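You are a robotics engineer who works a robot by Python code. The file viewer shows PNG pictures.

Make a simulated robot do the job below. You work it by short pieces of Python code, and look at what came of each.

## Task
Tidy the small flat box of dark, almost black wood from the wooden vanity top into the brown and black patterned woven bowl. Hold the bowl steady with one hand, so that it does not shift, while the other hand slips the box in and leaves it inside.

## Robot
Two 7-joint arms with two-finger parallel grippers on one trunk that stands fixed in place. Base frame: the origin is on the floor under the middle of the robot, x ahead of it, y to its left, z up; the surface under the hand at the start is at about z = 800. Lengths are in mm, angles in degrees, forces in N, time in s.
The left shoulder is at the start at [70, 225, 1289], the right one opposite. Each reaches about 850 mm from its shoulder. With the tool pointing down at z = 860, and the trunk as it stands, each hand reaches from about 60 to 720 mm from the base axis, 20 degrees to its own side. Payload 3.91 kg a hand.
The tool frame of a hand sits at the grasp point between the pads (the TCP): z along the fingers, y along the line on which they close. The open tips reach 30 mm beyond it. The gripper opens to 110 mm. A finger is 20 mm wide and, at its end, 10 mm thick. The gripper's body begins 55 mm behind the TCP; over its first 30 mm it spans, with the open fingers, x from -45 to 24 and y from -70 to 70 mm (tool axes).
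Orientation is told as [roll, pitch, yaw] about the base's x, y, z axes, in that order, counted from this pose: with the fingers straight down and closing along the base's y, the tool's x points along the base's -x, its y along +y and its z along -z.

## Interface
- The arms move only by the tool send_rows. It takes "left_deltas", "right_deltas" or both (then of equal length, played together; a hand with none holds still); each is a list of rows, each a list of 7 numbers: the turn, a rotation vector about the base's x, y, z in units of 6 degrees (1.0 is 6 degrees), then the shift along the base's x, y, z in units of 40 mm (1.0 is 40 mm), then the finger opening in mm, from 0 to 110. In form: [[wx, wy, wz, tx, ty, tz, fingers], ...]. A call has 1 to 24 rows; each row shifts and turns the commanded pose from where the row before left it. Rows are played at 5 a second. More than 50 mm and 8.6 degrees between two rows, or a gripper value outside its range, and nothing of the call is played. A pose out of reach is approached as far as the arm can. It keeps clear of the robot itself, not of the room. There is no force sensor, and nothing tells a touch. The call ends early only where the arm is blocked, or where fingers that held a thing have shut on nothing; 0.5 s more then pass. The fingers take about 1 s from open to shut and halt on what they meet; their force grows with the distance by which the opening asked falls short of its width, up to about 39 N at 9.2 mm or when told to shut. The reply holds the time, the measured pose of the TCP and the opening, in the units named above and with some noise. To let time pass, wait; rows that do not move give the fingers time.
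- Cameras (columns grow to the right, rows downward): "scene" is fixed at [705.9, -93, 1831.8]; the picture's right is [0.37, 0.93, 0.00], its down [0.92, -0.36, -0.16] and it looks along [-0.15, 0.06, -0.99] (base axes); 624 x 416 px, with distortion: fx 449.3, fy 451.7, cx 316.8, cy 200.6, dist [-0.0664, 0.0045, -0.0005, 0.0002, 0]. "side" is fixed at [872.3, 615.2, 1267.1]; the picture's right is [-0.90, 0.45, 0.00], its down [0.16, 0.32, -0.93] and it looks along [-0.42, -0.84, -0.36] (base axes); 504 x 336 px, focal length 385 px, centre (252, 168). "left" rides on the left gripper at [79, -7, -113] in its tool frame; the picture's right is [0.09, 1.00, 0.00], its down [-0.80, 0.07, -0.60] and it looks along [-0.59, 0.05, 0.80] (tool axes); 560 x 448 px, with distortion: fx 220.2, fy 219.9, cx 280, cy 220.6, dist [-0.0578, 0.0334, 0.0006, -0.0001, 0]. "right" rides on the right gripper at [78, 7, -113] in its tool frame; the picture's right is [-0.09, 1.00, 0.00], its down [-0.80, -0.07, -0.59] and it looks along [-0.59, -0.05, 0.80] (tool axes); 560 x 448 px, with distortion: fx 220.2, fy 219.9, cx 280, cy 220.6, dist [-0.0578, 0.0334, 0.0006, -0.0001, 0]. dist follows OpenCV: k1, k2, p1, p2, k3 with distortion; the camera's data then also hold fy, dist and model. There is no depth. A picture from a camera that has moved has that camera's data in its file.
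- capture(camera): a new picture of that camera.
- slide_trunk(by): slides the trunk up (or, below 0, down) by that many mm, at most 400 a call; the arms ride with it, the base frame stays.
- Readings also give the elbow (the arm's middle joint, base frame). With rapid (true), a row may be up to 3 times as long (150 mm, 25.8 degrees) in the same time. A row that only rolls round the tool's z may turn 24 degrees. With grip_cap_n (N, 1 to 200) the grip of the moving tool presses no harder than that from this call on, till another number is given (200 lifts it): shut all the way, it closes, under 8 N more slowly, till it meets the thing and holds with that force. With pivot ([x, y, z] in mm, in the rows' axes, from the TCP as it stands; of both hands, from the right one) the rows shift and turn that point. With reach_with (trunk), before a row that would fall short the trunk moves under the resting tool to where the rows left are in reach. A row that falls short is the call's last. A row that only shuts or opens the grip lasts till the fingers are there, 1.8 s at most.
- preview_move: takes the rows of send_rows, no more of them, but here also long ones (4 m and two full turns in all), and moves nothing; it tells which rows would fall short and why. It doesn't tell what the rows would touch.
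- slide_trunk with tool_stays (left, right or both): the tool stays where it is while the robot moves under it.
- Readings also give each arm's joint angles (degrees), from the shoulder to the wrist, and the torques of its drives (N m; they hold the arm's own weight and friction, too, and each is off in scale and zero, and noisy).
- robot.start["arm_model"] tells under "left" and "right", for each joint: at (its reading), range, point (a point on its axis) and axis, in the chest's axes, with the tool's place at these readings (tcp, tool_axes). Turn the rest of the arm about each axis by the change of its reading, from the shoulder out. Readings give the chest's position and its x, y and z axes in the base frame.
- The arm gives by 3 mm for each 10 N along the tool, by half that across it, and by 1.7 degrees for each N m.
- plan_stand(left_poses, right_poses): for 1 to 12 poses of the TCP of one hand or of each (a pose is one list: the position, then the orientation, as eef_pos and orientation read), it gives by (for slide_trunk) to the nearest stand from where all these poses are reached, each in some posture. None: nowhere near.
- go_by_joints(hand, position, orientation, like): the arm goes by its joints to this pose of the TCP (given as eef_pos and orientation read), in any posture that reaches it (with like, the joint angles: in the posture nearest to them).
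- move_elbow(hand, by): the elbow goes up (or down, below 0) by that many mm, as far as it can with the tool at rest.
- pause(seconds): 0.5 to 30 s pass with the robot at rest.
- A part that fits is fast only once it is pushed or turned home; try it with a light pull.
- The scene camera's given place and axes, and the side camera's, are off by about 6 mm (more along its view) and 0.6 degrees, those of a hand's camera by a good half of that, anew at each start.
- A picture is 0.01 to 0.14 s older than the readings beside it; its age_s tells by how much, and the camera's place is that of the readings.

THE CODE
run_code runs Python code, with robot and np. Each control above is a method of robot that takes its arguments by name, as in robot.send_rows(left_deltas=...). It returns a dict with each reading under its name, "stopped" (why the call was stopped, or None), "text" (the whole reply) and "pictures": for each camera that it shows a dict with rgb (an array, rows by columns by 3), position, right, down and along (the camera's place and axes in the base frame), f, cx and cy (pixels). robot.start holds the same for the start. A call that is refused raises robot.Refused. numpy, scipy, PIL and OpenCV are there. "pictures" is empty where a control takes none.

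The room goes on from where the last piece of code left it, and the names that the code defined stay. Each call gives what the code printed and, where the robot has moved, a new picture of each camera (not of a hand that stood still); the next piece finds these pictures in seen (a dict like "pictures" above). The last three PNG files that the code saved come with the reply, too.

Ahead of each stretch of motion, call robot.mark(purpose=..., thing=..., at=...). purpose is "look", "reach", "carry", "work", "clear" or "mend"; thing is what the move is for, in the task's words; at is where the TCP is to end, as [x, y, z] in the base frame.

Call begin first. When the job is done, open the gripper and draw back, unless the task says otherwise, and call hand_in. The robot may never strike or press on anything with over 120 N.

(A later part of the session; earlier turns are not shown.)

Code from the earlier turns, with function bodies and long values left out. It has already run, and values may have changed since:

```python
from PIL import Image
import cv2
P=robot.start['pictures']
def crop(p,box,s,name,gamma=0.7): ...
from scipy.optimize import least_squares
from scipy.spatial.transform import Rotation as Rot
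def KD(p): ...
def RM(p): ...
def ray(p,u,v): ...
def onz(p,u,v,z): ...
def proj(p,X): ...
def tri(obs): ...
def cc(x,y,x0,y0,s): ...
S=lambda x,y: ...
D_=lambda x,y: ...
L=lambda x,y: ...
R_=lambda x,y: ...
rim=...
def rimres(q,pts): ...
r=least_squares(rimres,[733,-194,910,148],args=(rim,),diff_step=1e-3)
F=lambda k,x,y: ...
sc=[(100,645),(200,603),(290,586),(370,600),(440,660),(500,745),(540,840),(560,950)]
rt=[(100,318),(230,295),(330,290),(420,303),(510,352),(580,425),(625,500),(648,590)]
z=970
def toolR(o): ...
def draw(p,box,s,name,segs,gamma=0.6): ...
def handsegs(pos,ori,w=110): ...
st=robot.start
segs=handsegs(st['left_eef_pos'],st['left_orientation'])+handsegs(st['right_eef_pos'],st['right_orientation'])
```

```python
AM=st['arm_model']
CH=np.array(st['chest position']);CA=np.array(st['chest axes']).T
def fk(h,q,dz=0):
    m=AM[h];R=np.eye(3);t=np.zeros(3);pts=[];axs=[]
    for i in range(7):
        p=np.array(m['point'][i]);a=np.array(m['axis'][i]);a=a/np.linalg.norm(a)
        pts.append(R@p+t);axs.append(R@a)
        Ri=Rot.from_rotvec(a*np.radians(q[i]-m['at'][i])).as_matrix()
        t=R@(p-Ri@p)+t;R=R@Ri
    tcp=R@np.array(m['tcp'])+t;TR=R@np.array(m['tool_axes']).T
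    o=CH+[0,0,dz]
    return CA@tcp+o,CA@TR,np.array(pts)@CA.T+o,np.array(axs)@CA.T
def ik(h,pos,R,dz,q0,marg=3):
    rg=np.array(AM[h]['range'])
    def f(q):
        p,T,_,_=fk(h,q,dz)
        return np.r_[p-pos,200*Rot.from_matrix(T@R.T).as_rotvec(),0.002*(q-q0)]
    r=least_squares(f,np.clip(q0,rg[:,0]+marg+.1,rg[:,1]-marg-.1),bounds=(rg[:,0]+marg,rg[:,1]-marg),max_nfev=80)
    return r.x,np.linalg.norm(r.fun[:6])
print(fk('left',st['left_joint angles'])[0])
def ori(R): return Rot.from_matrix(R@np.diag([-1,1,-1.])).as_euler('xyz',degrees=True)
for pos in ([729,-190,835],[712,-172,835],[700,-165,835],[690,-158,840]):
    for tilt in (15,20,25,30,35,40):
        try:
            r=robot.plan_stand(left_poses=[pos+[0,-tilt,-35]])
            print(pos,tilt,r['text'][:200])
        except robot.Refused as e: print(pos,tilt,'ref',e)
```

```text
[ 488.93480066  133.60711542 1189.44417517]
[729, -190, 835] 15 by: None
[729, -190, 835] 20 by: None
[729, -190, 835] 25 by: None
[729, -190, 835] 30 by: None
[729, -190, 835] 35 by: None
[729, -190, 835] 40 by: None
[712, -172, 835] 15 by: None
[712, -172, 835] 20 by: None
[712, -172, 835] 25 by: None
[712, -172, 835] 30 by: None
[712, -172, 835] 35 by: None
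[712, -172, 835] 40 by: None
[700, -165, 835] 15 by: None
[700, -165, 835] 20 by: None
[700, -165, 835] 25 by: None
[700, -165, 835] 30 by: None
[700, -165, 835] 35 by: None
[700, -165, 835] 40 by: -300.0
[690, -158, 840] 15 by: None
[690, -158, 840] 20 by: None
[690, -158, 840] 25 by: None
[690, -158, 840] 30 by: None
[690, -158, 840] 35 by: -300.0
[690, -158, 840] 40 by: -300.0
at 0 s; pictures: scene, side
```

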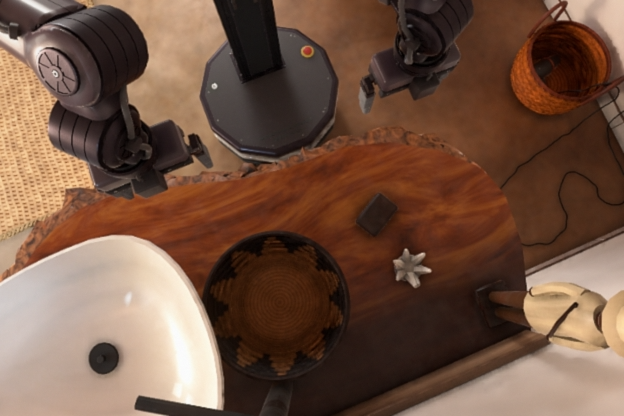

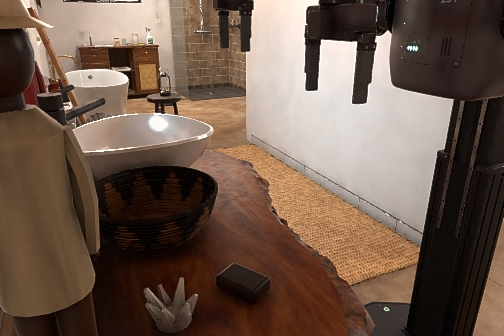

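```python
def ps(**k):
    try: return robot.plan_stand(**k)['text']
    except robot.Refused as e: return 'ref '+str(e)
for tilt in (0,5,10,15,20,25):
    print(tilt,'box',ps(right_poses=[[628,83,832,0,-tilt,30]]),'| bowl',ps(right_poses=[[724,-190,838,0,-tilt,5]]),'| bowl710',ps(right_poses=[[710,-190,838,0,-tilt,5]]))
C=np.array([729,-190.])
def rimpose(az,tilt,r=142,z=903,flip=False):
    a=np.radians(az);e=np.array([np.cos(a),np.sin(a),0]);t=np.radians(tilt)
    zt=-(e*np.sin(t)+np.array([0,0,1])*np.cos(t));yt=e*np.cos(t)-np.array([0,0,1])*np.sin(t)
    if flip: yt=-yt
    R=np.c_[np.cross(yt,zt),yt,zt]
    return np.r_[C+r*e[:2],z],R
for az in (90,105,120,135):
    for tilt in (15,25):
        p,R=rimpose(az,tilt);print(az,tilt,np.round(p),np.round(ori(R)),ps(left_poses=[list(p)+list(ori(R))]))
# bowl profile from pattern points
pts={'tipA':[S(125,487),L(120,250),D_(453,172)],'tipB':[S(140,650),L(152,385),D_(317,175)],'tipC':[S(240,783),L(262,490),D_(188,213),R_(195,650)],
'valAB':[S(192,548),L(262,272),D_(390,278),R_(192,505)],'valBC':[S(240,668),L(310,365),D_(278,300),R_(275,578)],'val0A':[S(222,425),L(298,188),D_(497,283),R_(177,400)],
'valCD':[S(346,738),R_(392,595)],'valDE':[S(474,728),R_(505,557)],'valEF':[S(570,643),R_(580,470)],'valFG':[S(600,515),R_(585,355)]}
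for k,o in pts.items():
    X,e=tri(o);print(k,np.round(X),round(np.linalg.norm(X[:2]-C)),e)
t=np.linspace(0,2*np.pi,200)
circ=lambda r,z:np.c_[C[0]+r*np.cos(t),C[1]+r*np.sin(t),np.full_like(t,z)]
draw(P['side'],(80,150,240,270),7,'a.png',[(circ(150,911),(0,255,0)),(circ(143,885),(0,255,255)),(circ(130,860),(255,255,0)),(circ(110,830),(255,0,255)),(circ(75,803),(255,0,0))],0.5)
```

```text
0 box by: None | bowl by: None | bowl710 by: None
5 box by: None | bowl by: None | bowl710 by: -200.0
10 box by: None | bowl by: -200.0 | bowl710 by: -200.0
15 box by: -200.0 | bowl by: -200.0 | bowl710 by: -200.0
20 box by: -200.0 | bowl by: -200.0 | bowl710 by: -200.0
25 box by: -300.0 | bowl by: -200.0 | bowl710 by: -200.0
90 15 [729. -48. 903.] [-15.   0.  -0.] by: None
90 25 [729. -48. 903.] [-25.   0.  -0.] by: None
105 15 [692. -53. 903.] [-15.   0.  15.] by: None
105 25 [692. -53. 903.] [-25.   0.  15.] by: None
120 15 [658. -67. 903.] [-15.   0.  30.] by: -200.0
120 25 [658. -67. 903.] [-25.   0.  30.] by: -200.0
135 15 [629. -90. 903.] [-15.   0.  45.] by: -200.0
135 25 [629. -90. 903.] [-25.   0.  45.] by: -200.0
tipA [ 651. -306.  898.] 139 [array([ 0. , -4.1]), array([-0.8, -0.2]), array([-3.4,  0.4])]
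tipB [ 732. -324.  904.] 134 [array([ 0.4, -3.3]), array([-1. , -0.5]), array([-3.1,  0.1])]
tipC [ 812. -299.  902.] 136 [array([ 1.1, -3.6]), array([-1. , -0.4]), array([-2.5,  0.4]), array([-0.8,  0.8])]
valAB [ 705. -288.  854.] 101 [array([4.1, 0.8]), array([-1.3,  7.2]), array([-5.3, -4.3]), array([ -0.3, -13.7])]
valBC [ 767. -271.  860.] 90 [array([ 9.4, -3.8]), array([2.5, 7.2]), array([-1.9, -4.4]), array([-8. , -7.9])]
val0A [ 649. -267.  842.] 111 [array([-2. ,  3.3]), array([-7. ,  4.8]), array([-7.9, -2. ]), array([  8.8, -15.2])]
valCD [ 806. -218.  890.] 82 [array([ 11.8, -11.1]), array([-10.5,   5.3])]
valDE [ 824. -154.  849.] 101 [array([ 12.2, -14.7]), array([-11.9,   7. ])]
valEF [807. -96. 789.] 122 [array([  9.8, -13.7]), array([-10.7,   6.7])]
valFG [760. -66. 714.] 127 [array([ 5.4, -7.6]), array([-6.3,  3.9])]
at 0 s; pictures: scene, side, a.png
```

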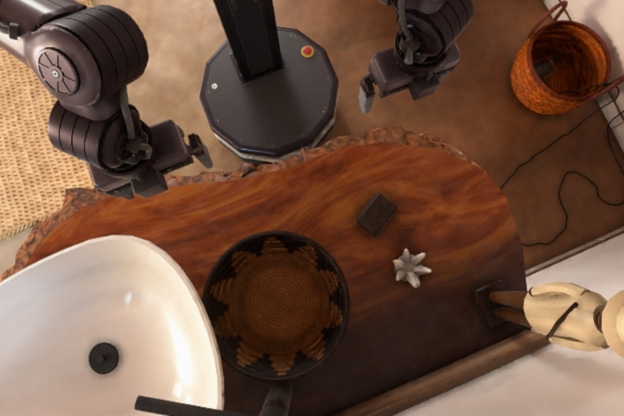

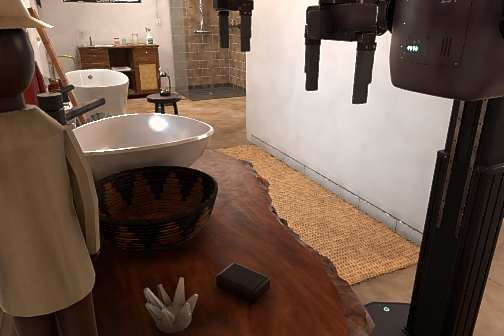

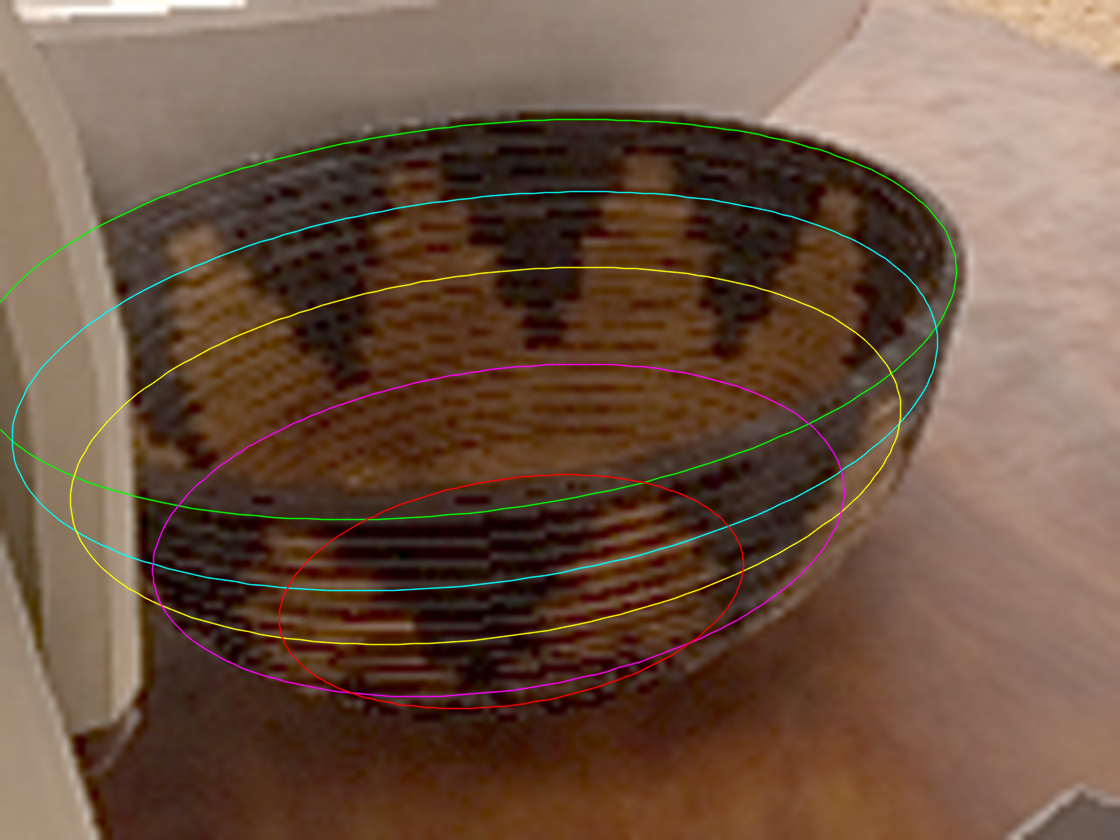

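```python
D7=lambda x,y:(P['side'],*cc(x,y,80,150,7))
D10=lambda x,y:(P['side'],*cc(x,y,200,245,10))
D5=lambda x,y:(P['side'],*cc(x,y,200,0,5))
L14=lambda x,y:(P['left'],*cc(x,y,220,140,14))
for k in P: P[k]['name']=k
tips=[S(*a) for a in [(365,270),(520,305),(632,425),(647,600),(560,752),(405,820),(240,783),(125,487),(218,332)]]+[D7(*a) for a in [(190,230),(413,157),(650,155),(838,190)]]+[L(*a) for a in [(120,250),(152,385),(262,490)]]+[R_(195,650),R_(612,612)]
vals=[S(*a) for a in [(315,340),(445,325),(553,395),(600,515),(570,643),(474,728),(346,738),(240,668),(192,548),(222,425)]]+[D7(*a) for a in [(350,385),(543,345),(728,355),(195,445)]]+[L(*a) for a in [(298,188),(262,272),(310,365),(400,440)]]+[R_(*a) for a in [(177,400),(192,505),(275,578),(392,595),(505,557),(580,470),(585,355),(505,260)]]
cens=[S(400,530),L(470,308),R_(380,412)]
lp,rp=np.array(st['left_eef_pos']),np.array(st['right_eef_pos'])
known=[(D5(558,451),lp+[0,-60,-30]),(D5(797,515),lp+[0,60,-30]),(D5(123,240),rp+[0,-60,-30]),(D5(227,257),rp+[0,60,-30]),
       ((P['scene'],*cc(243,800,330,0,7)),lp+[10,-65,-30]),((P['scene'],*cc(1105,640,30,60,6)),rp+[10,65,-30])]
names=['scene','side','left','right']
def corr(p,x):
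    i=names.index(p['name']);d=x[6*i:6*i+6];M=RM(p)
    M2=Rot.from_rotvec(np.radians(d[3:])).as_matrix()@M
    q=dict(p);q['position']=p['position']+M.T@d[:3];q['right'],q['down'],q['along']=M2;return q
def boxpts(b,rr=4):
    cx,cy,yaw,l,w,z0,z1=b
    u=Rot.from_euler('z',yaw,degrees=True).as_matrix()
    c=np.array([[sx*(w/2-rr),sy*(l/2-rr),z] for sx in(-1,1) for sy in(-1,1) for z in(z0+rr,z1-rr)])@u.T+[cx,cy,0]
    return c
def sil(p,b,u,v,rr=4):
    c=boxpts(b,rr);uv=proj(p,c)
    idx=cv2.convexHull(uv.astype(np.float32),returnPoints=False)[:,0];h=uv[idx]
    return polyd(h,u,v)-rr*p['f']/((c.mean(0)-p['position'])@p['along'])
def polyd(h,u,v):
    a=h;b=np.roll(h,-1,0);q=np.array([u,v]);t=np.clip(((q-a)*(b-a)).sum(1)/(((b-a)**2).sum(1)+1e-12),0,1)
    d=np.linalg.norm(a+t[:,None]*(b-a)-q,axis=1).min()
    return -d if cv2.pointPolygonTest(h.astype(np.float32),(float(u),float(v)),False)>0 else d
bsil=[D10(*a) for a in [(250,235),(450,218),(600,282),(703,380),(625,515),(420,538),(260,465),(160,370)]]+[L14(*a) for a in [(280,325),(500,220),(690,285),(750,400),(660,560),(450,650),(270,595),(210,490)]]+[R_(*a) for a in [(870,168),(950,123),(1040,165),(990,241),(925,274),(843,260)]]+[S(*a) for a in [(835,118),(845,188),(805,237),(738,240),(730,170),(770,118)]]
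def res(x,parts=False):
    cx,cy,zf,rr,zr,rt_,zt,rv,zv,ph=x[24:34];b=x[34:41]
    o={}
    o['prior']=np.concatenate([x[6*i:6*i+6]/np.array(s) for i,s in enumerate([[4,4,7,.4,.4,.4]]*2+[[2,2,3.5,.22,.22,.22]]*2)])
    def ring(r,z,a): a=np.radians(a);return np.c_[cx+r*np.cos(a),cy+r*np.sin(a),np.full_like(a,z)]
    def near(obs,X):
        out=[]
        for p,u,v in obs:
            e=proj(corr(p,x),X)-[u,v];out+=list(e[np.linalg.norm(e,axis=1).argmin()])
        return np.array(out)
    o['tips']=near(tips,ring(rt_,zt,ph+np.arange(10)*36.))/.8
    o['vals']=near(vals,ring(rv,zv,ph+18+np.arange(10)*36.))/.8
    o['cen']=near(cens,np.array([[cx,cy,zf]]))/.4
    o['known']=np.concatenate([near([a],X[None]) for a,X in known])/.6
    X=ring(rr,zr,np.arange(0,360,2.));out=[]
    for p,u,v in rim:
        q=corr(p,x);uv=proj(q,X);i=np.linalg.norm(uv-[u,v],axis=1).argmin()
        out.append(polyd(uv,u,v)-5.5*q['f']/((X[i]-q['position'])@q['along']))
    o['rim']=np.array(out)/.6
    o['box']=np.array([sil(corr(p,x),b,u,v) for p,u,v in bsil])/.5
    return o if parts else np.concatenate(list(o.values()))
x0=np.r_[np.zeros(24),729,-190,810,145,911,135,900,115,845,-89,628,83,30,85,55,800,828]
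r=least_squares(res,x0,loss='soft_l1');X0=r.x
np.set_printoptions(suppress=True,linewidth=150)
print(np.round(X0[:24].reshape(4,6),2));print(np.round(X0[24:34],1),np.round(X0[34:],1))
print(np.round(np.sqrt(np.diag(np.linalg.inv(r.jac.T@r.jac)))[24:],1))
for k,v in res(X0,True).items(): print(k,np.round(v,1))
```

```text
[[-0.52  5.54  2.05 -0.54 -0.14 -0.21]
 [ 0.08  0.04 -3.49  0.07  0.23  0.37]
 [-0.07 -0.46 -0.36 -0.09  0.01  0.01]
 [-0.73  1.15  3.59  0.14  0.16 -0.1 ]]
[ 728.1 -189.9  809.4  142.7  909.7  136.4  901.3  111.8  833.4  -88.7] [629.1  85.   29.2  86.5  56.8 803.7 830.2]
[1.6 1.6 3.1 0.7 2.  0.8 2.2 0.7 2.4 0.2 1.5 1.3 1.  1.  0.9 2.6 2.4]
prior [-0.1  1.4  0.3 -1.3 -0.3 -0.5  0.   0.  -0.5  0.2  0.6  0.9 -0.  -0.2 -0.1 -0.4  0.   0.1 -0.4  0.6  1.   0.6  0.7 -0.4]
tips [ 0.  -0.5  1.2  0.   0.1  1.7  0.5 -0.1  0.9 -1.1  0.5 -0.9  0.6 -1.9  0.1 -3.6 -1.3  0.2  0.  -0.3 -0.4  1.2 -0.5 -0.7  0.1  0.2 -0.5  1.  -1.1
 -1.6 -0.7 -0.6  0.2 -0.6 -0.1 -0.2]
vals [ 1.2 -0.1 -0.4  1.1 -0.6 -0.4  0.3 -0.9  0.9 -1.   0.6 -0.4  0.4  0.1 -0.5  0.5 -0.2  0.2  0.2 -0.6  0.1 -0.2 -0.1  0.2 -0.9  0.7  1.7  3.8 -2.4
 -0.1 -0.5 -0.1 -1.   0.4 -0.5 -1.1  0.1 -0.6  1.   0.2  0.7 -0.1 -0.2  0.2 -0.6  0.1 -0.3 -0.   0.4  0.5  1.2  0.4]
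cen [-0.2 -1.   1.7  1.2 -0.5  0.2]
known [ 0.2 -0.3  0.1  0.1  0.1 -0.1  0.1  0.   0.   1.2 -0.2  0.2]
rim [ 0.   0.4  0.5  0.7  1.1  0.8 -1.1 -1.5 -2.6 -1.4  0.3 -0.1 -1.6 -0.7 -0.1  0.8 -0.3 -0.5 -0.3  0.6  1.5  0.2  0.6  1.2 -0.3  2.4  0.3 -0.9 -1.6
 -0.5]
box [ 0.4 -0.4 -0.4 -0.1  1.  -0.6 -0.  -0.  -0.3  0.4 -1.2 -0.9  0.3  0.6 -0.5 -0.9  0.1  0.2  1.2  0.3 -0.1  1.2 -0.1  0.2 -0.5 -0.1 -0.   0.5]
at 0 s; pictures: none, as the robot has not moved
```

```python
C=np.array([728.1,-189.9])
from scipy.spatial.transform import Slerp
def track(h,q,poses,dz,n=12):
    p0,R0,_,_=fk(h,q,dz);out=[]
    for p1,R1 in poses:
        sl=Slerp([0,1],Rot.from_matrix([R0,R1]))
        for s in np.linspace(0,1,n+1)[1:]:
            q,e=ik(h,p0+(np.array(p1)-p0)*s,sl(s).as_matrix(),dz,q,0.1)
        p0,R0=np.array(p1,float),R1
        _,_,pts,ax=fk(h,q,dz)
        print(h,np.round(p1),'err',round(e,1),'q',np.round(q),'elb',np.round(pts[3]),'w5',np.round(pts[4]),'w6',np.round(pts[5]),'ax6',np.round(ax[5],2))
    return q
qr=np.array(st['right_joint angles']);ql=np.array(st['left_joint angles'])
for dz in (-160,-200):
    print(dz)
    track('right',qr,[([600,69,920],toolR([0,-17,29])),([623,82,839],toolR([0,-17,29])),([615,50,985],toolR([0,-17,25])),([690,-190,985],toolR([0,-17,0])),([718,-190,846],toolR([0,-17,0]))],dz)
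    q=track('left',ql,[(lp,toolR([0,0,0])),rimpose(128,14,160,975),rimpose(128,14)],dz)
pl,Rl=rimpose(128,14)
print(ps(right_poses=[[623,82,839,0,-17,29],[615,50,985,0,-17,25],[690,-190,985,0,-17,0],[718,-190,846,0,-17,0]],left_poses=[list(pl)+list(ori(Rl)),list(lp)+[0,0,0]]))
def row(p0,R0,p1,R1,w):
    return list(np.degrees(Rot.from_matrix(R1@R0.T).as_rotvec())/6)+list((np.array(p1)-p0)/40)+[w]
# the same path, seen from the trunk as it stands now (200 mm higher)
Rp=toolR([0,-17,29]);Rb=toolR([0,-17,0]);up=np.array([0,0,200.])
seq=[(rp,toolR([0,0,0])),(np.array([600,69,920])+up,Rp),(np.array([623,82,839])+up,Rp),(np.array([615,50,985])+up,Rp),(np.array([690,-190,985])+up,Rb),(np.array([718,-190,846])+up,Rb)]
rows=[row(*seq[i],*seq[i+1],110) for i in range(len(seq)-1)]
lrows=[[0,0,0,0,0,5,110]]+[[0,0,0,0,0,0,110]]*len(rows)
print(robot.preview_move(right_deltas=[[0,0,0,0,0,0,110]]+rows,left_deltas=lrows)['text'])
```

```text
-160
right [600  69 920] err 124.1 q [-66. 147.  64. 104. -38.   3. 134.] elb [ 312. -375. 1228.] w5 [ 450. -136. 1155.] w6 [ 482. -102. 1096.] ax6 [0.14 0.82 0.56]
right [623  82 839] err 164.8 q [-66. 147.  54. 105. -26.   0. 132.] elb [ 312. -377. 1224.] w5 [ 451. -158. 1105.] w6 [ 481. -121. 1047.] ax6 [0.16 0.8  0.58]
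right [615  50 985] err 110.5 q [-66. 147.  72. 100. -47.   5. 135.] elb [ 311. -374. 1230.] w5 [ 460. -132. 1203.] w6 [ 497. -101. 1145.] ax6 [0.18 0.82 0.55]
right [ 690 -190  985] err 41.2 q [-66. 147.  67.  74. -64.  10. 133.] elb [ 311. -375. 1229.] w5 [ 551. -219. 1222.] w6 [ 590. -221. 1157.] ax6 [0.64 0.68 0.36]
right [ 718 -190  846] err 80.1 q [-66. 147.  43.  82. -34.   9. 143.] elb [ 312. -379. 1221.] w5 [ 537. -252. 1100.] w6 [ 580. -247. 1039.] ax6 [0.49 0.78 0.4 ]
left [ 494.  134. 1187.] err 0.0 q [ 155.    5. -141.   75.  -84.   70.  131.] elb [ 211.  240. 1394.] w5 [ 448.   81. 1403.] w6 [ 494.  134. 1377.] ax6 [-0.75  0.66  0.  ]
left [630. -64. 975.] err 0.0 q [103. -11. -96.  30. -83.  16. 172.] elb [ 353.  146. 1192.] w5 [ 576.  -28. 1230.] w6 [ 601.  -28. 1159.] ax6 [-0.7   0.67 -0.24]
left [641. -78. 903.] err 0.0 q [  96.  -18. -103.   20.  -76.   19.  170.] elb [ 348.  112. 1152.] w5 [ 586.  -46. 1157.] w6 [ 612.  -42. 1087.] ax6 [-0.73  0.64 -0.24]
-200
right [600  69 920] err 117.6 q [-66. 147.  69. 103. -43.   4. 134.] elb [ 311. -374. 1189.] w5 [ 451. -129. 1143.] w6 [ 485.  -96. 1085.] ax6 [0.14 0.82 0.56]
right [623  82 839] err 151.7 q [-66. 147.  58. 104. -31.   2. 133.] elb [ 312. -376. 1186.] w5 [ 454. -149. 1088.] w6 [ 486. -112. 1030.] ax6 [0.15 0.8  0.59]
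right [615  50 985] err 109.1 q [-66. 147.  78.  98. -52.   7. 135.] elb [ 310. -374. 1192.] w5 [ 458. -129. 1192.] w6 [ 497.  -99. 1136.] ax6 [0.19 0.81 0.56]
right [ 690 -190  985] err 42.6 q [-66. 147.  74.  72. -71.   8. 130.] elb [ 311. -374. 1191.] w5 [ 550. -220. 1218.] w6 [ 588. -221. 1154.] ax6 [0.67 0.64 0.38]
right [ 718 -190  846] err 68.7 q [-66. 147.  49.  79. -41.  10. 140.] elb [ 312. -377. 1183.] w5 [ 546. -243. 1090.] w6 [ 589. -241. 1029.] ax6 [0.53 0.75 0.39]
left [ 494.  134. 1187.] err 10.3 q [ 159.    1. -147.   72.  -84.   77.  127.] elb [ 193.  220. 1363.] w5 [ 440.   78. 1389.] w6 [ 484.  136. 1373.] ax6 [-0.8   0.6  -0.04]
left [630. -64. 975.] err 0.0 q [ 109.  -15. -106.   26.  -83.   29.  172.] elb [ 341.  128. 1177.] w5 [ 566.  -41. 1224.] w6 [ 601.  -28. 1159.] ax6 [-0.7   0.67 -0.24]
left [641. -78. 903.] err 0.0 q [ 101.  -19. -109.   20.  -77.   28.  172.] elb [ 343.  107. 1135.] w5 [ 578.  -54. 1153.] w6 [ 612.  -42. 1087.] ax6 [-0.7   0.67 -0.24]
by: -100.0
left hand would fall short: row 1, 2, 3, 4, 5, 6 (row 1: joint 3, 5 at its end (1 is at the shoulder); short by 21.0 mm and 0.0 degrees; the last pose is in reach with the trunk moved by 50.0 mm; with reach_with the robot looks for a place from which the rows are in reach)
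right hand would fall short: row 2, 3, 4, 5, 6 (row 2: joint 2, 5 at its end (1 is at the shoulder); short by 294.0 mm and 29.0 degrees; another posture of the arm reaches the last pose; with reach_with the robot looks for a place from which the rows are in reach)
at 0 s; pictures: scene, side
```

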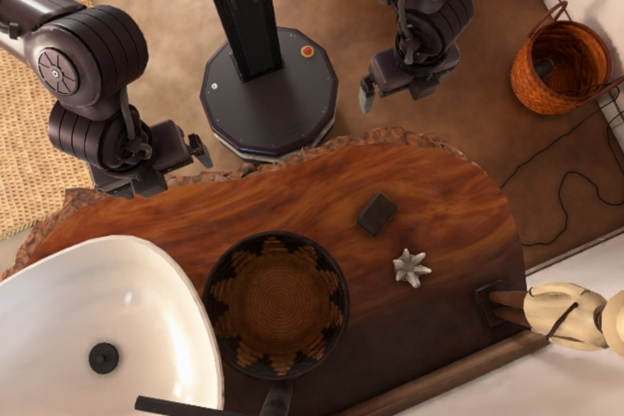

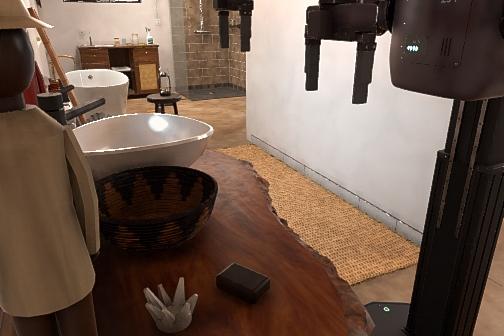

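```python
def cyl(c,a,r,s0,s1,n=24,m=4):
    a=a/np.linalg.norm(a);u=np.cross(a,[0.3,0.5,0.8]);u/=np.linalg.norm(u);v=np.cross(a,u);t=np.linspace(0,2*np.pi,n+1)
    return [c+a*s+r*(np.outer(np.cos(t),u)+np.outer(np.sin(t),v)) for s in np.linspace(s0,s1,m)]
def armgeo(h,q,dz,off=np.zeros(3),w=110):
    tcp,R,pts,ax=fk(h,q,dz);pts=pts+off;tcp=tcp+off;sg=1 if h=='left' else -1
    g={}
    g['m6']=cyl(pts[5],sg*ax[5],34,0,85)
    g['m5']=cyl(pts[4],-sg*ax[4],42,-35,60)
    g['neck']=cyl(tcp,-R[:,2],32,100,215,m=6)
    d=pts[4]-pts[3];g['fore']=cyl(pts[3],d,50,0,np.linalg.norm(d)-40,m=9)
    T=lambda X:tcp+np.array(X,float)@R.T
    g['body']=[T([[-24,-60,z],[0,-70,z],[24,-60,z],[24,0,z],[24,60,z],[0,70,z],[-24,60,z],[-45,15,z],[-45,-15,z],[-24,-60,z]]) for z in(-55,-78,-100)]
    g['cam']=cyl(T([79,0,-113]),R@[0.59,0,-0.8],20,-5,25,n=8,m=2)
    g['fing']=[T([[-10,s*w/2,z],[10,s*w/2,z],[10,s*(w/2+14),z],[-10,s*(w/2+14),z]]) for s in(-1,1) for z in(30,0,-30)]
    return g
segs=[]
for h,q,p in(('left',ql,lp),('right',qr,rp)):
    g=armgeo(h,q,0,p-fk(h,q)[0])
    for k,col in(('m6',(0,255,0)),('m5',(255,255,0))): segs+=[(X,col) for X in g[k]]
draw(corr(P['scene'],X0),(0,0,520,220),3,'a.png',segs)
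rng=np.random.default_rng(0)
for dz in(-150,-200):
  for nm,pos,o in(('box',[623,82,839],[0,-17,29]),('lift',[600,30,985],[0,-17,29]),('bowl',[718,-195,846],[0,-17,20])):
    print(dz,nm)
    for q3 in(-135,-110,-90,-70,-45,-20):
        q,e=ik('right',np.array(pos),toolR(o),dz,np.array([95,-10,q3,35,q3*0.6,10,100.]),1)
        _,_,pts,ax=fk('right',q,dz)
        print('  ',round(e,1),np.round(q),'elb',np.round(pts[3]),'w5',np.round(pts[4]),'ax6',np.round(ax[5],2))
```

```text
-150 box
   0.0 [  93.   -9. -109.   46.  -62.    7.  120.] elb [ 363. -162. 1146.] w5 [ 547.   50. 1090.] ax6 [0.48 0.84 0.25]
   0.0 [  90.   -8. -104.   45.  -65.    3.  116.] elb [ 364. -163. 1136.] w5 [ 552.   47. 1092.] ax6 [0.53 0.8  0.26]
   0.0 [ 88.  -8. -98.  43. -67.  -2. 113.] elb [ 363. -165. 1126.] w5 [ 557.   43. 1093.] ax6 [0.58 0.77 0.27]
   0.0 [ 85.  -8. -92.  41. -70.  -8. 109.] elb [ 363. -165. 1115.] w5 [ 563.   38. 1093.] ax6 [0.63 0.72 0.28]
   0.0 [ 82.  -8. -84.  40. -72. -15. 104.] elb [ 362. -166. 1101.] w5 [ 569.   30. 1091.] ax6 [0.69 0.66 0.28]
   0.0 [ 79.  -8. -75.  38. -74. -23. 100.] elb [ 359. -165. 1088.] w5 [ 575.   22. 1088.] ax6 [0.74 0.6  0.29]
-150 lift
   0.0 [ 108.    5. -101.   66.  -75.   11.  124.] elb [ 356. -235. 1230.] w5 [ 520.   -1. 1235.] ax6 [0.42 0.87 0.24]
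   0.0 [106.   6. -96.  65. -78.   7. 122.] elb [ 359. -235. 1218.] w5 [ 524.   -3. 1236.] ax6 [0.45 0.86 0.25]
   0.0 [106.   6. -97.  65. -77.   8. 122.] elb [ 359. -235. 1220.] w5 [ 523.   -2. 1236.] ax6 [0.45 0.86 0.25]
   0.0 [101.   6. -88.  62. -83.  -0. 119.] elb [ 365. -235. 1196.] w5 [ 532.   -8. 1238.] ax6 [0.5  0.83 0.26]
   0.0 [102.   6. -90.  63. -82.   2. 119.] elb [ 363. -235. 1202.] w5 [ 530.   -6. 1238.] ax6 [0.49 0.83 0.25]
   0.0 [101.   6. -88.  62. -83.  -0. 119.] elb [ 365. -235. 1196.] w5 [ 532.   -8. 1238.] ax6 [0.5  0.83 0.26]
-150 bowl
   0.0 [  93.   14. -115.   38.  -59.   19.  102.] elb [ 365. -281. 1147.] w5 [ 634. -200. 1094.] ax6 [0.81 0.51 0.29]
   0.0 [  91.   14. -109.   35.  -63.   14.   97.] elb [ 365. -280. 1138.] w5 [ 638. -205. 1097.] ax6 [0.85 0.43 0.29]
   0.0 [  89.   14. -102.   32.  -66.    9.   92.] elb [ 365. -279. 1130.] w5 [ 641. -210. 1098.] ax6 [0.89 0.36 0.29]
   0.0 [ 87.  14. -93.  30. -68.   3.  87.] elb [ 365. -277. 1122.] w5 [ 644. -218. 1099.] ax6 [0.92 0.28 0.29]
   0.0 [ 84.  13. -80.  26. -71.  -7.  80.] elb [ 365. -274. 1111.] w5 [ 647. -231. 1098.] ax6 [0.94 0.16 0.29]
   0.0 [ 81.  13. -68.  24. -73. -18.  74.] elb [ 364. -274. 1101.] w5 [ 648. -244. 1094.] ax6 [0.96 0.05 0.28]
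-200 box
   0.0 [  98.   -8. -107.   48.  -66.    9.  121.] elb [ 362. -166. 1123.] w5 [ 545.   51. 1090.] ax6 [0.47 0.85 0.25]
   0.0 [  95.   -8. -101.   46.  -70.    4.  117.] elb [ 363. -167. 1112.] w5 [ 551.   48. 1091.] ax6 [0.52 0.81 0.26]
   0.0 [ 93.  -7. -97.  45. -72.   1. 115.] elb [ 364. -168. 1104.] w5 [ 554.   45. 1092.] ax6 [0.56 0.79 0.27]
   0.0 [ 91.  -7. -91.  43. -74.  -5. 111.] elb [ 364. -168. 1093.] w5 [ 560.   40. 1093.] ax6 [0.6  0.75 0.27]
   0.0 [ 89.  -7. -86.  42. -76. -10. 109.] elb [ 364. -168. 1084.] w5 [ 564.   36. 1093.] ax6 [0.64 0.72 0.28]
   0.0 [ 84.  -8. -73.  40. -79. -22. 103.] elb [ 363. -166. 1064.] w5 [ 575.   24. 1089.] ax6 [0.71 0.65 0.29]
-200 lift
   0.0 [ 113.    4. -100.   62.  -79.   16.  122.] elb [ 347. -226. 1205.] w5 [ 515.    3. 1233.] ax6 [0.45 0.86 0.25]
   0.0 [111.   4. -95.  61. -82.  11. 120.] elb [ 352. -226. 1193.] w5 [ 520.    1. 1235.] ax6 [0.48 0.84 0.25]
   0.0 [113.   4. -98.  62. -80.  15. 121.] elb [ 348. -226. 1201.] w5 [ 517.    2. 1233.] ax6 [0.46 0.85 0.25]
   0.0 [110.   4. -93.  60. -83.  10. 119.] elb [ 353. -226. 1189.] w5 [ 522.   -0. 1235.] ax6 [0.49 0.83 0.26]
   0.0 [110.   4. -93.  60. -83.  10. 119.] elb [ 353. -226. 1189.] w5 [ 522.   -0. 1235.] ax6 [0.49 0.83 0.26]
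   0.0 [110.   4. -93.  60. -83.  10. 119.] elb [ 353. -226. 1189.] w5 [ 522.   -0. 1235.] ax6 [0.49 0.83 0.26]
-200 bowl
   0.0 [  98.   15. -115.   39.  -64.   20.  101.] elb [ 362. -285. 1123.] w5 [ 633. -199. 1094.] ax6 [0.82 0.5  0.29]
   0.0 [  96.   15. -108.   37.  -67.   15.   96.] elb [ 364. -284. 1114.] w5 [ 637. -203. 1096.] ax6 [0.85 0.43 0.29]
   0.0 [  94.   15. -101.   34.  -70.   10.   92.] elb [ 364. -282. 1106.] w5 [ 640. -209. 1098.] ax6 [0.88 0.36 0.29]
   0.0 [ 92.  14. -92.  31. -73.   3.  88.] elb [ 365. -280. 1097.] w5 [ 644. -217. 1099.] ax6 [0.91 0.29 0.29]
   0.0 [ 90.  14. -85.  29. -75.  -3.  84.] elb [ 366. -279. 1090.] w5 [ 646. -225. 1099.] ax6 [0.93 0.23 0.29]
   0.0 [ 89.  14. -80.  27. -76.  -7.  81.] elb [ 366. -278. 1085.] w5 [ 647. -231. 1098.] ax6 [0.94 0.18 0.29]
at 0 s; pictures: a.png
```

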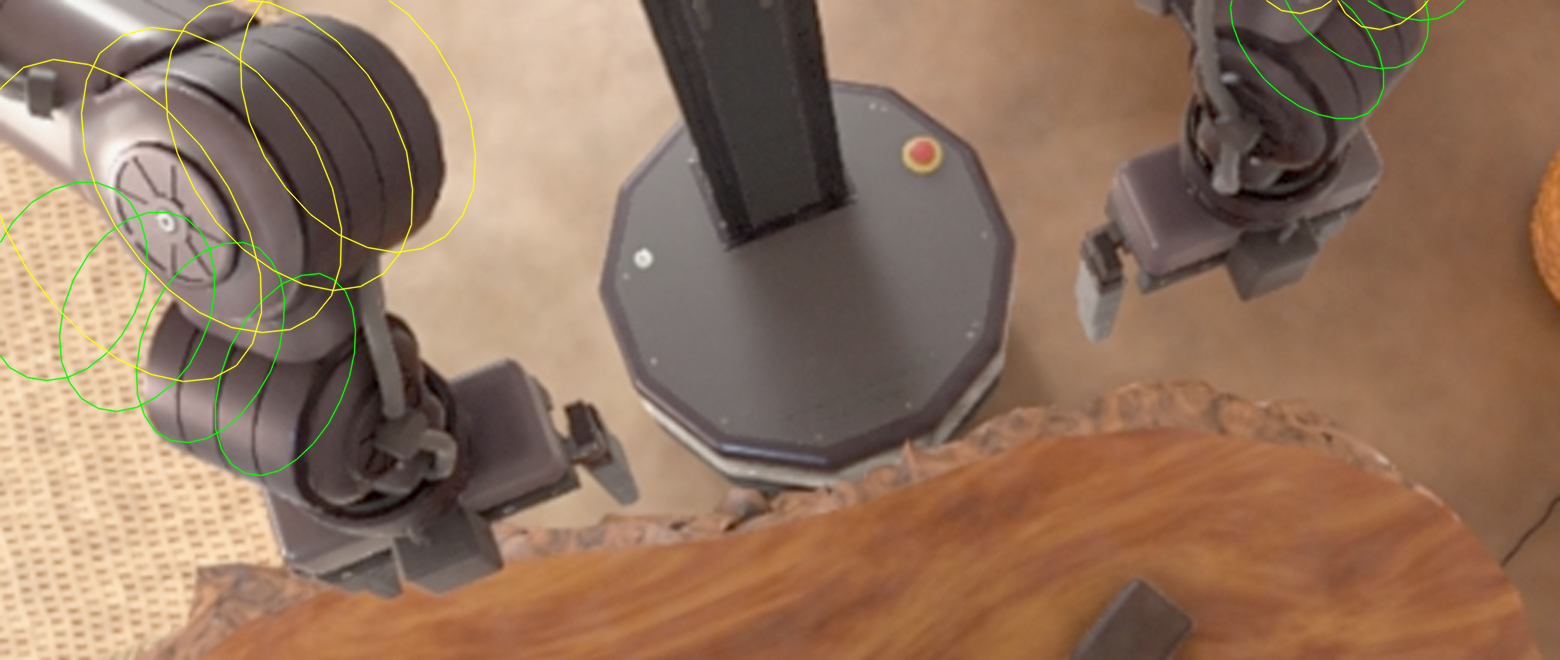

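```python
from scipy.spatial import cKDTree
def armgeo(h,q,dz,off=np.array([5.,0,-2]),w=110):
    tcp,R,pts,ax=fk(h,q,dz);pts=pts+off;tcp=tcp+off;sg=1 if h=='left' else -1
    g={}
    g['m6']=cyl(pts[5],sg*ax[5],32,-20,56,m=6)
    g['m5']=cyl(pts[4],-sg*ax[4],40,-15,50,m=6)
    g['neck']=cyl(tcp,-R[:,2],30,100,200,m=8)
    d=pts[4]-pts[3];g['fore']=cyl(pts[3],d,48,0,np.linalg.norm(d)-40,m=14)
    T=lambda X:tcp+np.array(X,float)@R.T
    g['body']=[T([[-24,-57,z],[0,-max(57,w/2+15),z],[24,-57,z],[24,0,z],[24,57,z],[0,max(57,w/2+15),z],[-24,57,z],[-45,15,z],[-45,-15,z],[-24,-57,z]]) for z in(-55,-78,-100)]
    g['cam']=cyl(T([79,0,-113]),R@[0.59,0,-0.8],20,-5,25,n=8,m=2)
    g['fing']=[T([[-10,s*w/2,z],[10,s*w/2,z],[10,s*(w/2+14),z],[-10,s*(w/2+14),z]]) for s in(-1,1) for z in(30,0,-30)]
    return {k:np.vstack(v) for k,v in g.items()}
def gap(a,b):
    o=[(round(cKDTree(B).query(A)[0].min()),ka,kb) for ka,A in a.items() for kb,B in b.items()]
    return sorted(o)[:3]
prof=np.array([[0,809],[78,809],[98,820],[112,833],[126,862],[136,901],[139,914],[148,914]])
pr=np.vstack([np.linspace(prof[i],prof[i+1],10) for i in range(len(prof)-1)])
env={'bowl':np.vstack([circ(r_,z_) for r_,z_ in pr])}
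sk=np.array([onz(*F('scene',*p),970) for p in sc]);env['sink']=np.vstack([np.linspace(sk[i],sk[i+1],20) for i in range(len(sk)-1)])
OFF=np.array([5.,0,-2])
for az in(115,120,125):
    pl,Rl=rimpose(az,14)
    qL,e=ik('left',pl-OFF,Rl,-150,np.array([96,-17,-103,25,-76,19,160.]),1);gl=armgeo('left',qL,-150,w=12)
    print('az',az,round(e,1),np.round(qL))
    for tilt,yaw,xy in((17,29,(721,-195)),(14,29,(720,-195)),(14,15,(721,-193))):
        for z in(846,900,985):
            q,e=ik('right',np.array([xy[0]-(z-846)*.2,xy[1],z])-OFF,toolR([0,-tilt,yaw]),-150,np.array([93,14,-110,38,-60,15,100.]),1)
            g=armgeo('right',q,-150,w=100)
            print('  ',tilt,yaw,z,round(e,1),np.round(q),gap(g,gl)[:2],gap(g,env))
pl,Rl=rimpose(120,14);pl0,_=rimpose(120,14,160,975);up=np.array([0,0,150.])
wait=np.array([505,255,1185.])
seq=[(lp,toolR([0,0,0])),(wait,Rl),(pl0+up,Rl),(pl+up,Rl)]
print(robot.preview_move(left_deltas=[row(*seq[i],*seq[i+1],60) for i in range(3)])['text'])
track('left',ql,seq[1:],0)
```

```text
az 115 0.0 [  96.  -21. -135.   17.  -59.   51.  171.]
   17 29 846 0.0 [  93.   14. -114.   36.  -60.   21.   91.] [(50, 'body', 'body'), (53, 'fing', 'fing')] [(5, 'fing', 'bowl'), (14, 'cam', 'bowl'), (54, 'body', 'sink')]
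   17 29 900 0.0 [  99.   19. -111.   45.  -65.   19.   92.] [(40, 'body', 'body'), (48, 'fing', 'fing')] [(47, 'body', 'sink'), (53, 'cam', 'bowl'), (53, 'fing', 'bowl')]
   17 29 985 0.0 [ 105.   22. -101.   48.  -78.   15.   89.] [(27, 'fing', 'body'), (53, 'body', 'body')] [(58, 'fing', 'sink'), (68, 'fing', 'bowl'), (79, 'body', 'sink')]
   14 29 846 0.0 [  92.    9. -119.   28.  -62.   27.   89.] [(49, 'body', 'body'), (53, 'fing', 'fing')] [(5, 'fing', 'bowl'), (18, 'cam', 'bowl'), (55, 'body', 'sink')]
   14 29 900 0.0 [  99.   14. -114.   38.  -68.   23.   90.] [(38, 'body', 'body'), (47, 'fing', 'fing')] [(48, 'body', 'sink'), (51, 'fing', 'bowl'), (59, 'cam', 'bowl')]
   14 29 985 0.0 [ 107.   17. -108.   42.  -79.   21.   88.] [(27, 'fing', 'body'), (52, 'body', 'body')] [(58, 'fing', 'sink'), (67, 'fing', 'bowl'), (81, 'body', 'sink')]
   14 15 846 0.0 [  92.    9. -114.   28.  -65.   20.  102.] [(42, 'body', 'body'), (50, 'fing', 'fing')] [(6, 'fing', 'bowl'), (20, 'cam', 'bowl'), (57, 'body', 'sink')]
   14 15 900 0.0 [  98.   14. -111.   39.  -70.   17.  104.] [(29, 'body', 'body'), (48, 'fing', 'fing')] [(53, 'body', 'sink'), (54, 'fing', 'bowl'), (60, 'cam', 'bowl')]
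   14 15 985 0.0 [ 107.   17. -108.   44.  -78.   18.  104.] [(27, 'fing', 'body'), (42, 'body', 'body')] [(58, 'fing', 'sink'), (72, 'fing', 'bowl'), (85, 'body', 'sink')]
az 120 0.0 [  96.  -20. -121.   18.  -68.   38.  168.]
   17 29 846 0.0 [  93.   14. -114.   36.  -60.   21.   91.] [(47, 'body', 'body'), (52, 'fing', 'fing')] [(5, 'fing', 'bowl'), (14, 'cam', 'bowl'), (54, 'body', 'sink')]
   17 29 900 0.0 [  99.   19. -111.   45.  -65.   19.   92.] [(34, 'body', 'body'), (48, 'fing', 'fing')] [(47, 'body', 'sink'), (53, 'cam', 'bowl'), (53, 'fing', 'bowl')]
   17 29 985 0.0 [ 105.   22. -101.   48.  -78.   15.   89.] [(28, 'fing', 'body'), (47, 'body', 'body')] [(58, 'fing', 'sink'), (68, 'fing', 'bowl'), (79, 'body', 'sink')]
   14 29 846 0.0 [  92.    9. -119.   28.  -62.   27.   89.] [(45, 'body', 'body'), (52, 'fing', 'fing')] [(5, 'fing', 'bowl'), (18, 'cam', 'bowl'), (55, 'body', 'sink')]
   14 29 900 0.0 [  99.   14. -114.   38.  -68.   23.   90.] [(33, 'body', 'body'), (48, 'fing', 'fing')] [(48, 'body', 'sink'), (51, 'fing', 'bowl'), (59, 'cam', 'bowl')]
   14 29 985 0.0 [ 107.   17. -108.   42.  -79.   21.   88.] [(27, 'fing', 'body'), (46, 'body', 'body')] [(58, 'fing', 'sink'), (67, 'fing', 'bowl'), (81, 'body', 'sink')]
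   14 15 846 0.0 [  92.    9. -114.   28.  -65.   20.  102.] [(42, 'body', 'body'), (49, 'fing', 'fing')] [(6, 'fing', 'bowl'), (20, 'cam', 'bowl'), (57, 'body', 'sink')]
   14 15 900 0.0 [  98.   14. -111.   39.  -70.   17.  104.] [(27, 'body', 'body'), (48, 'fing', 'fing')] [(53, 'body', 'sink'), (54, 'fing', 'bowl'), (60, 'cam', 'bowl')]
   14 15 985 0.0 [ 107.   17. -108.   44.  -78.   18.  104.] [(24, 'fing', 'body'), (39, 'body', 'body')] [(58, 'fing', 'sink'), (72, 'fing', 'bowl'), (85, 'body', 'sink')]
az 125 0.0 [  95.  -18. -103.   20.  -75.   19.  166.]
   17 29 846 0.0 [  93.   14. -114.   36.  -60.   21.   91.] [(44, 'body', 'body'), (51, 'fing', 'fing')] [(5, 'fing', 'bowl'), (14, 'cam', 'bowl'), (54, 'body', 'sink')]
   17 29 900 0.0 [  99.   19. -111.   45.  -65.   19.   92.] [(29, 'body', 'body'), (47, 'fing', 'fing')] [(47, 'body', 'sink'), (53, 'cam', 'bowl'), (53, 'fing', 'bowl')]
   17 29 985 0.0 [ 105.   22. -101.   48.  -78.   15.   89.] [(25, 'fing', 'body'), (41, 'body', 'body')] [(58, 'fing', 'sink'), (68, 'fing', 'bowl'), (79, 'body', 'sink')]
   14 29 846 0.0 [  92.    9. -119.   28.  -62.   27.   89.] [(42, 'body', 'body'), (51, 'fing', 'fing')] [(5, 'fing', 'bowl'), (18, 'cam', 'bowl'), (55, 'body', 'sink')]
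   14 29 900 0.0 [  99.   14. -114.   38.  -68.   23.   90.] [(28, 'body', 'body'), (46, 'fing', 'fing')] [(48, 'body', 'sink'), (51, 'fing', 'bowl'), (59, 'cam', 'bowl')]
   14 29 985 0.0 [ 107.   17. -108.   42.  -79.   21.   88.] [(25, 'fing', 'body'), (40, 'body', 'body')] [(58, 'fing', 'sink'), (67, 'fing', 'bowl'), (81, 'body', 'sink')]
   14 15 846 0.0 [  92.    9. -114.   28.  -65.   20.  102.] [(41, 'body', 'body'), (49, 'fing', 'fing')] [(6, 'fing', 'bowl'), (20, 'cam', 'bowl'), (57, 'body', 'sink')]
   14 15 900 0.0 [  98.   14. -111.   39.  -70.   17.  104.] [(27, 'body', 'body'), (48, 'fing', 'fing')] [(53, 'body', 'sink'), (54, 'fing', 'bowl'), (60, 'cam', 'bowl')]
   14 15 985 0.0 [ 107.   17. -108.   44.  -78.   18.  104.] [(24, 'fing', 'body'), (37, 'body', 'body')] [(58, 'fing', 'sink'), (72, 'fing', 'bowl'), (85, 'body', 'sink')]
every row is in reach
left [ 505.  255. 1185.] err 0.0 q [ 130.   54. -115.   99.  -80.   28.  165.] elb [ 222.  455. 1405.] w5 [ 449.  284. 1436.] w6 [ 482.  295. 1369.] ax6 [-0.69  0.68 -0.23]
left [ 648.  -51. 1125.] err 0.0 q [ 105.  -15. -117.   26.  -74.   39.  167.] elb [ 347.  129. 1355.] w5 [ 584.  -31. 1369.] w6 [ 625.  -11. 1309.] ax6 [-0.67  0.7  -0.24]
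left [ 657.  -67. 1053.] err 0.0 q [  96.  -21. -128.   18.  -64.   43.  172.] elb [ 344.  103. 1308.] w5 [ 587.  -47. 1292.] w6 [ 634.  -27. 1237.] ax6 [-0.6   0.76 -0.24]
at 0 s; pictures: scene, side
```

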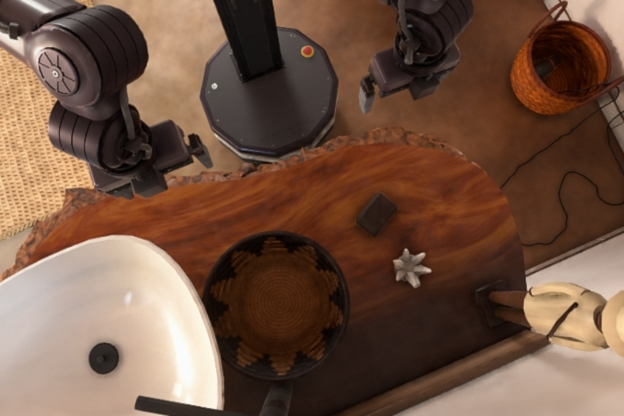

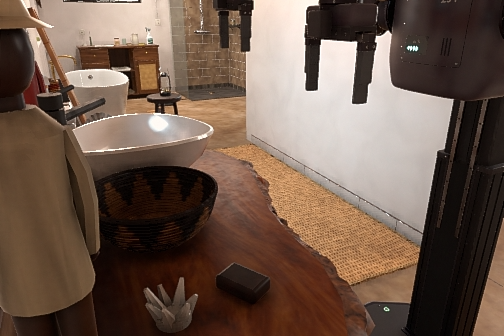

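```python
cmd={'left':[lp.copy(),toolR(st['left_orientation']),110.],'right':[rp.copy(),toolR(st['right_orientation']),110.]}
def ease(s): return s*s*(3-2*s)
def path(h,ctrl,R1=None,w1=None,n=8,start=None,e=ease):
    # Bezier from the commanded pose through control points, eased by arc length
    p0,R0,w0=start or cmd[h];R1=R0 if R1 is None else R1;w1=w0 if w1 is None else w1
    from math import comb
    Pn=np.array([p0]+[np.array(c,float) for c in ctrl]);k=len(Pn)-1;u=np.linspace(0,1,300)
    B=sum(comb(k,i)*(u**i*(1-u)**(k-i))[:,None]*Pn[i] for i in range(k+1))
    Ls=np.r_[0,np.cumsum(np.linalg.norm(np.diff(B,axis=0),axis=1))]+u*1e-6;Ls/=Ls[-1]
    sl=Slerp([0,1],Rot.from_matrix([R0,R1]));out=[]
    for s in np.clip(e(np.linspace(0,1,n+1)[1:]),0,1):
        out.append([np.array([np.interp(s,Ls,B[:,j]) for j in range(3)]),sl(s).as_matrix(),float(w0+(w1-w0)*s)])
    return out
def torows(h,ps_):
    prev=cmd[h];rows=[]
    for p in ps_: rows.append([float(v) for v in row(prev[0],prev[1],p[0],p[1],p[2])]);prev=p
    return rows
def go(left=None,right=None,preview=False,**k):
    global last
    a={}
    if left: a['left_deltas']=torows('left',left)
    if right: a['right_deltas']=torows('right',right)
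    if preview: return robot.preview_move(**a)['text']
    last=robot.send_rows(**a,**k)
    if left: cmd['left']=list(left[-1])
    if right: cmd['right']=list(right[-1])
    print(last['stopped']);print(last['text']);return last
pl,Rl=rimpose(124,14)
wait=np.array([505,258,1185.])
pa=path('left',[wait],Rl,50,n=8)
pv=go(left=pa,preview=True);print(pv)
if 'every row' in pv:
    robot.mark(purpose='reach',thing='woven bowl',at=wait.tolist())
    r1=go(left=pa)
    Rp=toolR([0,-14,29.2]);grasp=np.array([629.1,85,839])-6*np.array([.873,.488,0])
    pre=grasp-100*Rp[:,2]
    like,e=ik('right',pre+up-OFF,Rp,0,np.array([100,-5,-105,50,-70,10,120.]),3);print(pre,np.round(like),e)
    if r1['stopped'] is None:
        robot.mark(purpose='reach',thing='small flat box of dark wood',at=(pre+up).tolist())
        try:
            last=robot.go_by_joints(hand='right',position=(pre+up).tolist(),orientation=[0,-14,29.2],like=like.tolist());print(last['stopped'],last['text'])
            cmd['right']=[pre+up,Rp,110.]
        except robot.Refused as ex: print('refused',ex)
```

```text
every row is in reach
None
time_s: 2.7
left_eef_pos: [502.9, 259.7, 1184.1]
left_orientation: [-13.9, 0.2, 34.2]
left_width: 49.8
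left_joint angles: [137.0, 53.6, -123.6, 102.0, -75.8, 29.5, 171.5]
left_joint torques: [13.62, -6.74, 7.24, -2.22, 0.18, 0.01, -0.06]
left_elbow: [209.1, 456.3, 1422.8]
right_eef_pos: [498.2, -237.7, 1232.4]
right_orientation: [0.0, 0.1, 0.0]
right_width: 109.9
right_joint angles: [-36.2, 146.2, 49.2, 92.7, -83.8, 41.8, 135.2]
right_joint torques: [17.27, 1.88, 6.47, -3.25, -0.16, -0.21, -0.33]
right_elbow: [231.1, -377.4, 1487.7]
left joints allow a turn about the tool's z of: [350.0, 0.0]
trunk travel left (down, up): [-784.0, 156.0]
chest position: [5.7, 0.6, 1289.2]
chest axes: [[1.0, 0.0, -0.0041], [0.0, 1.0, -0.0004], [0.0041, 0.0004, 1.0]]
[602.74410364  70.26960665 936.02957263] [ 103.   -4. -102.   55.  -74.   11.  122.] 1.7011597408419897e-05
None time_s: 9.0
left_eef_pos: [504.0, 260.6, 1185.5]
left_orientation: [-13.9, 0.2, 34.2]
left_width: 49.8
left_joint angles: [138.1, 53.3, -125.0, 102.4, -74.9, 30.0, 172.0]
left_joint torques: [13.1, -7.4, 7.14, -2.59, 0.3, 0.09, -0.09]
left_elbow: [206.0, 452.9, 1428.4]
right_eef_pos: [601.8, 70.2, 1085.5]
right_orientation: [0.2, -13.8, 29.1]
right_width: 109.9
right_joint angles: [101.8, -3.3, -99.8, 55.6, -75.6, 8.7, 121.5]
right_joint torques: [23.34, 1.02, 7.26, -0.56, 0.35, -0.29, -0.28]
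right_elbow: [362.3, -187.0, 1348.0]
trunk travel left (down, up): [-784.0, 156.0]
chest position: [5.7, 2.1, 1290.1]
chest axes: [[1.0, 0.0, -0.0046], [0.0, 1.0, -0.0017], [0.0046, 0.0017, 1.0]]
at 9 s; pictures: scene, right, left, side
```

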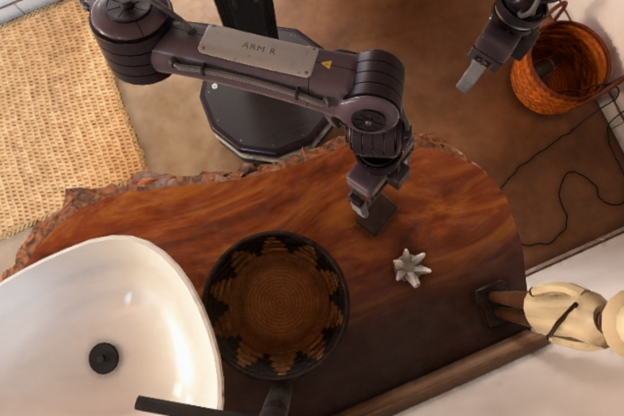

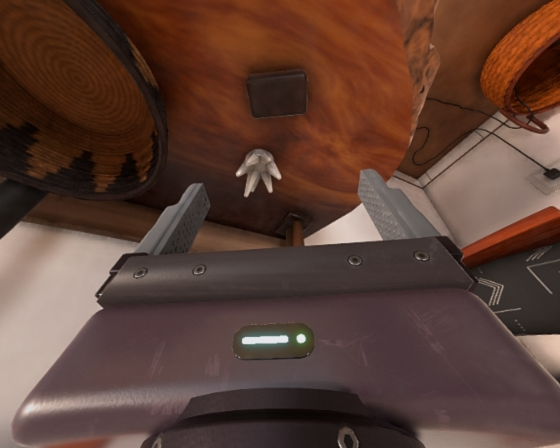

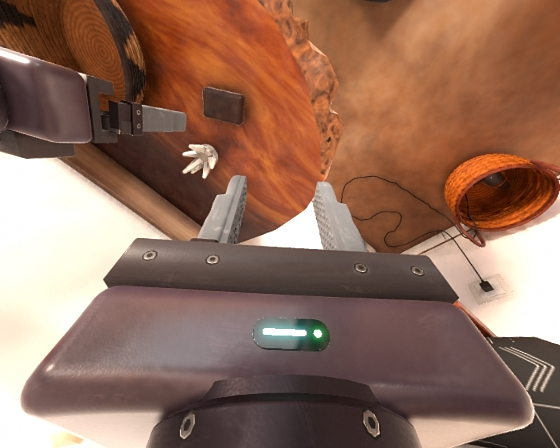

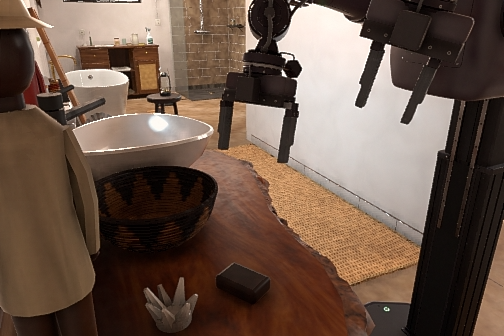

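```python
P1={k:dict(v,name=k) for k,v in seen.items()};s1=last
robot.mark(purpose='reach',thing='small flat box of dark wood',at=pre.tolist())
last=robot.slide_trunk(by=-150);print(last['stopped'],last['text'])
for h in cmd: cmd[h][0]=cmd[h][0]-up
```

```text
None time_s: 11.4
left_eef_pos: [502.8, 260.7, 1034.6]
left_orientation: [-13.9, 0.2, 34.1]
left_width: 49.8
left_joint angles: [138.3, 53.2, -125.2, 102.3, -74.9, 30.1, 171.9]
left_joint torques: [12.46, -7.03, 6.92, -2.44, 0.33, 0.01, -0.1]
left_elbow: [207.0, 455.0, 1274.8]
right_eef_pos: [602.0, 69.8, 937.8]
right_orientation: [-0.2, -14.1, 29.3]
right_width: 109.9
right_joint angles: [102.1, -3.5, -100.1, 55.6, -75.6, 8.6, 121.7]
right_joint torques: [23.02, 0.66, 6.44, -1.19, 0.51, -0.34, -0.32]
right_elbow: [365.2, -186.8, 1196.1]
trunk travel left (down, up): [-634.0, 306.0]
chest position: [4.2, 1.9, 1140.1]
chest axes: [[1.0, 0.0, -0.0043], [0.0, 1.0, -0.0016], [0.0043, 0.0016, 1.0]]
at 11 s; pictures: scene, right, left, side
```

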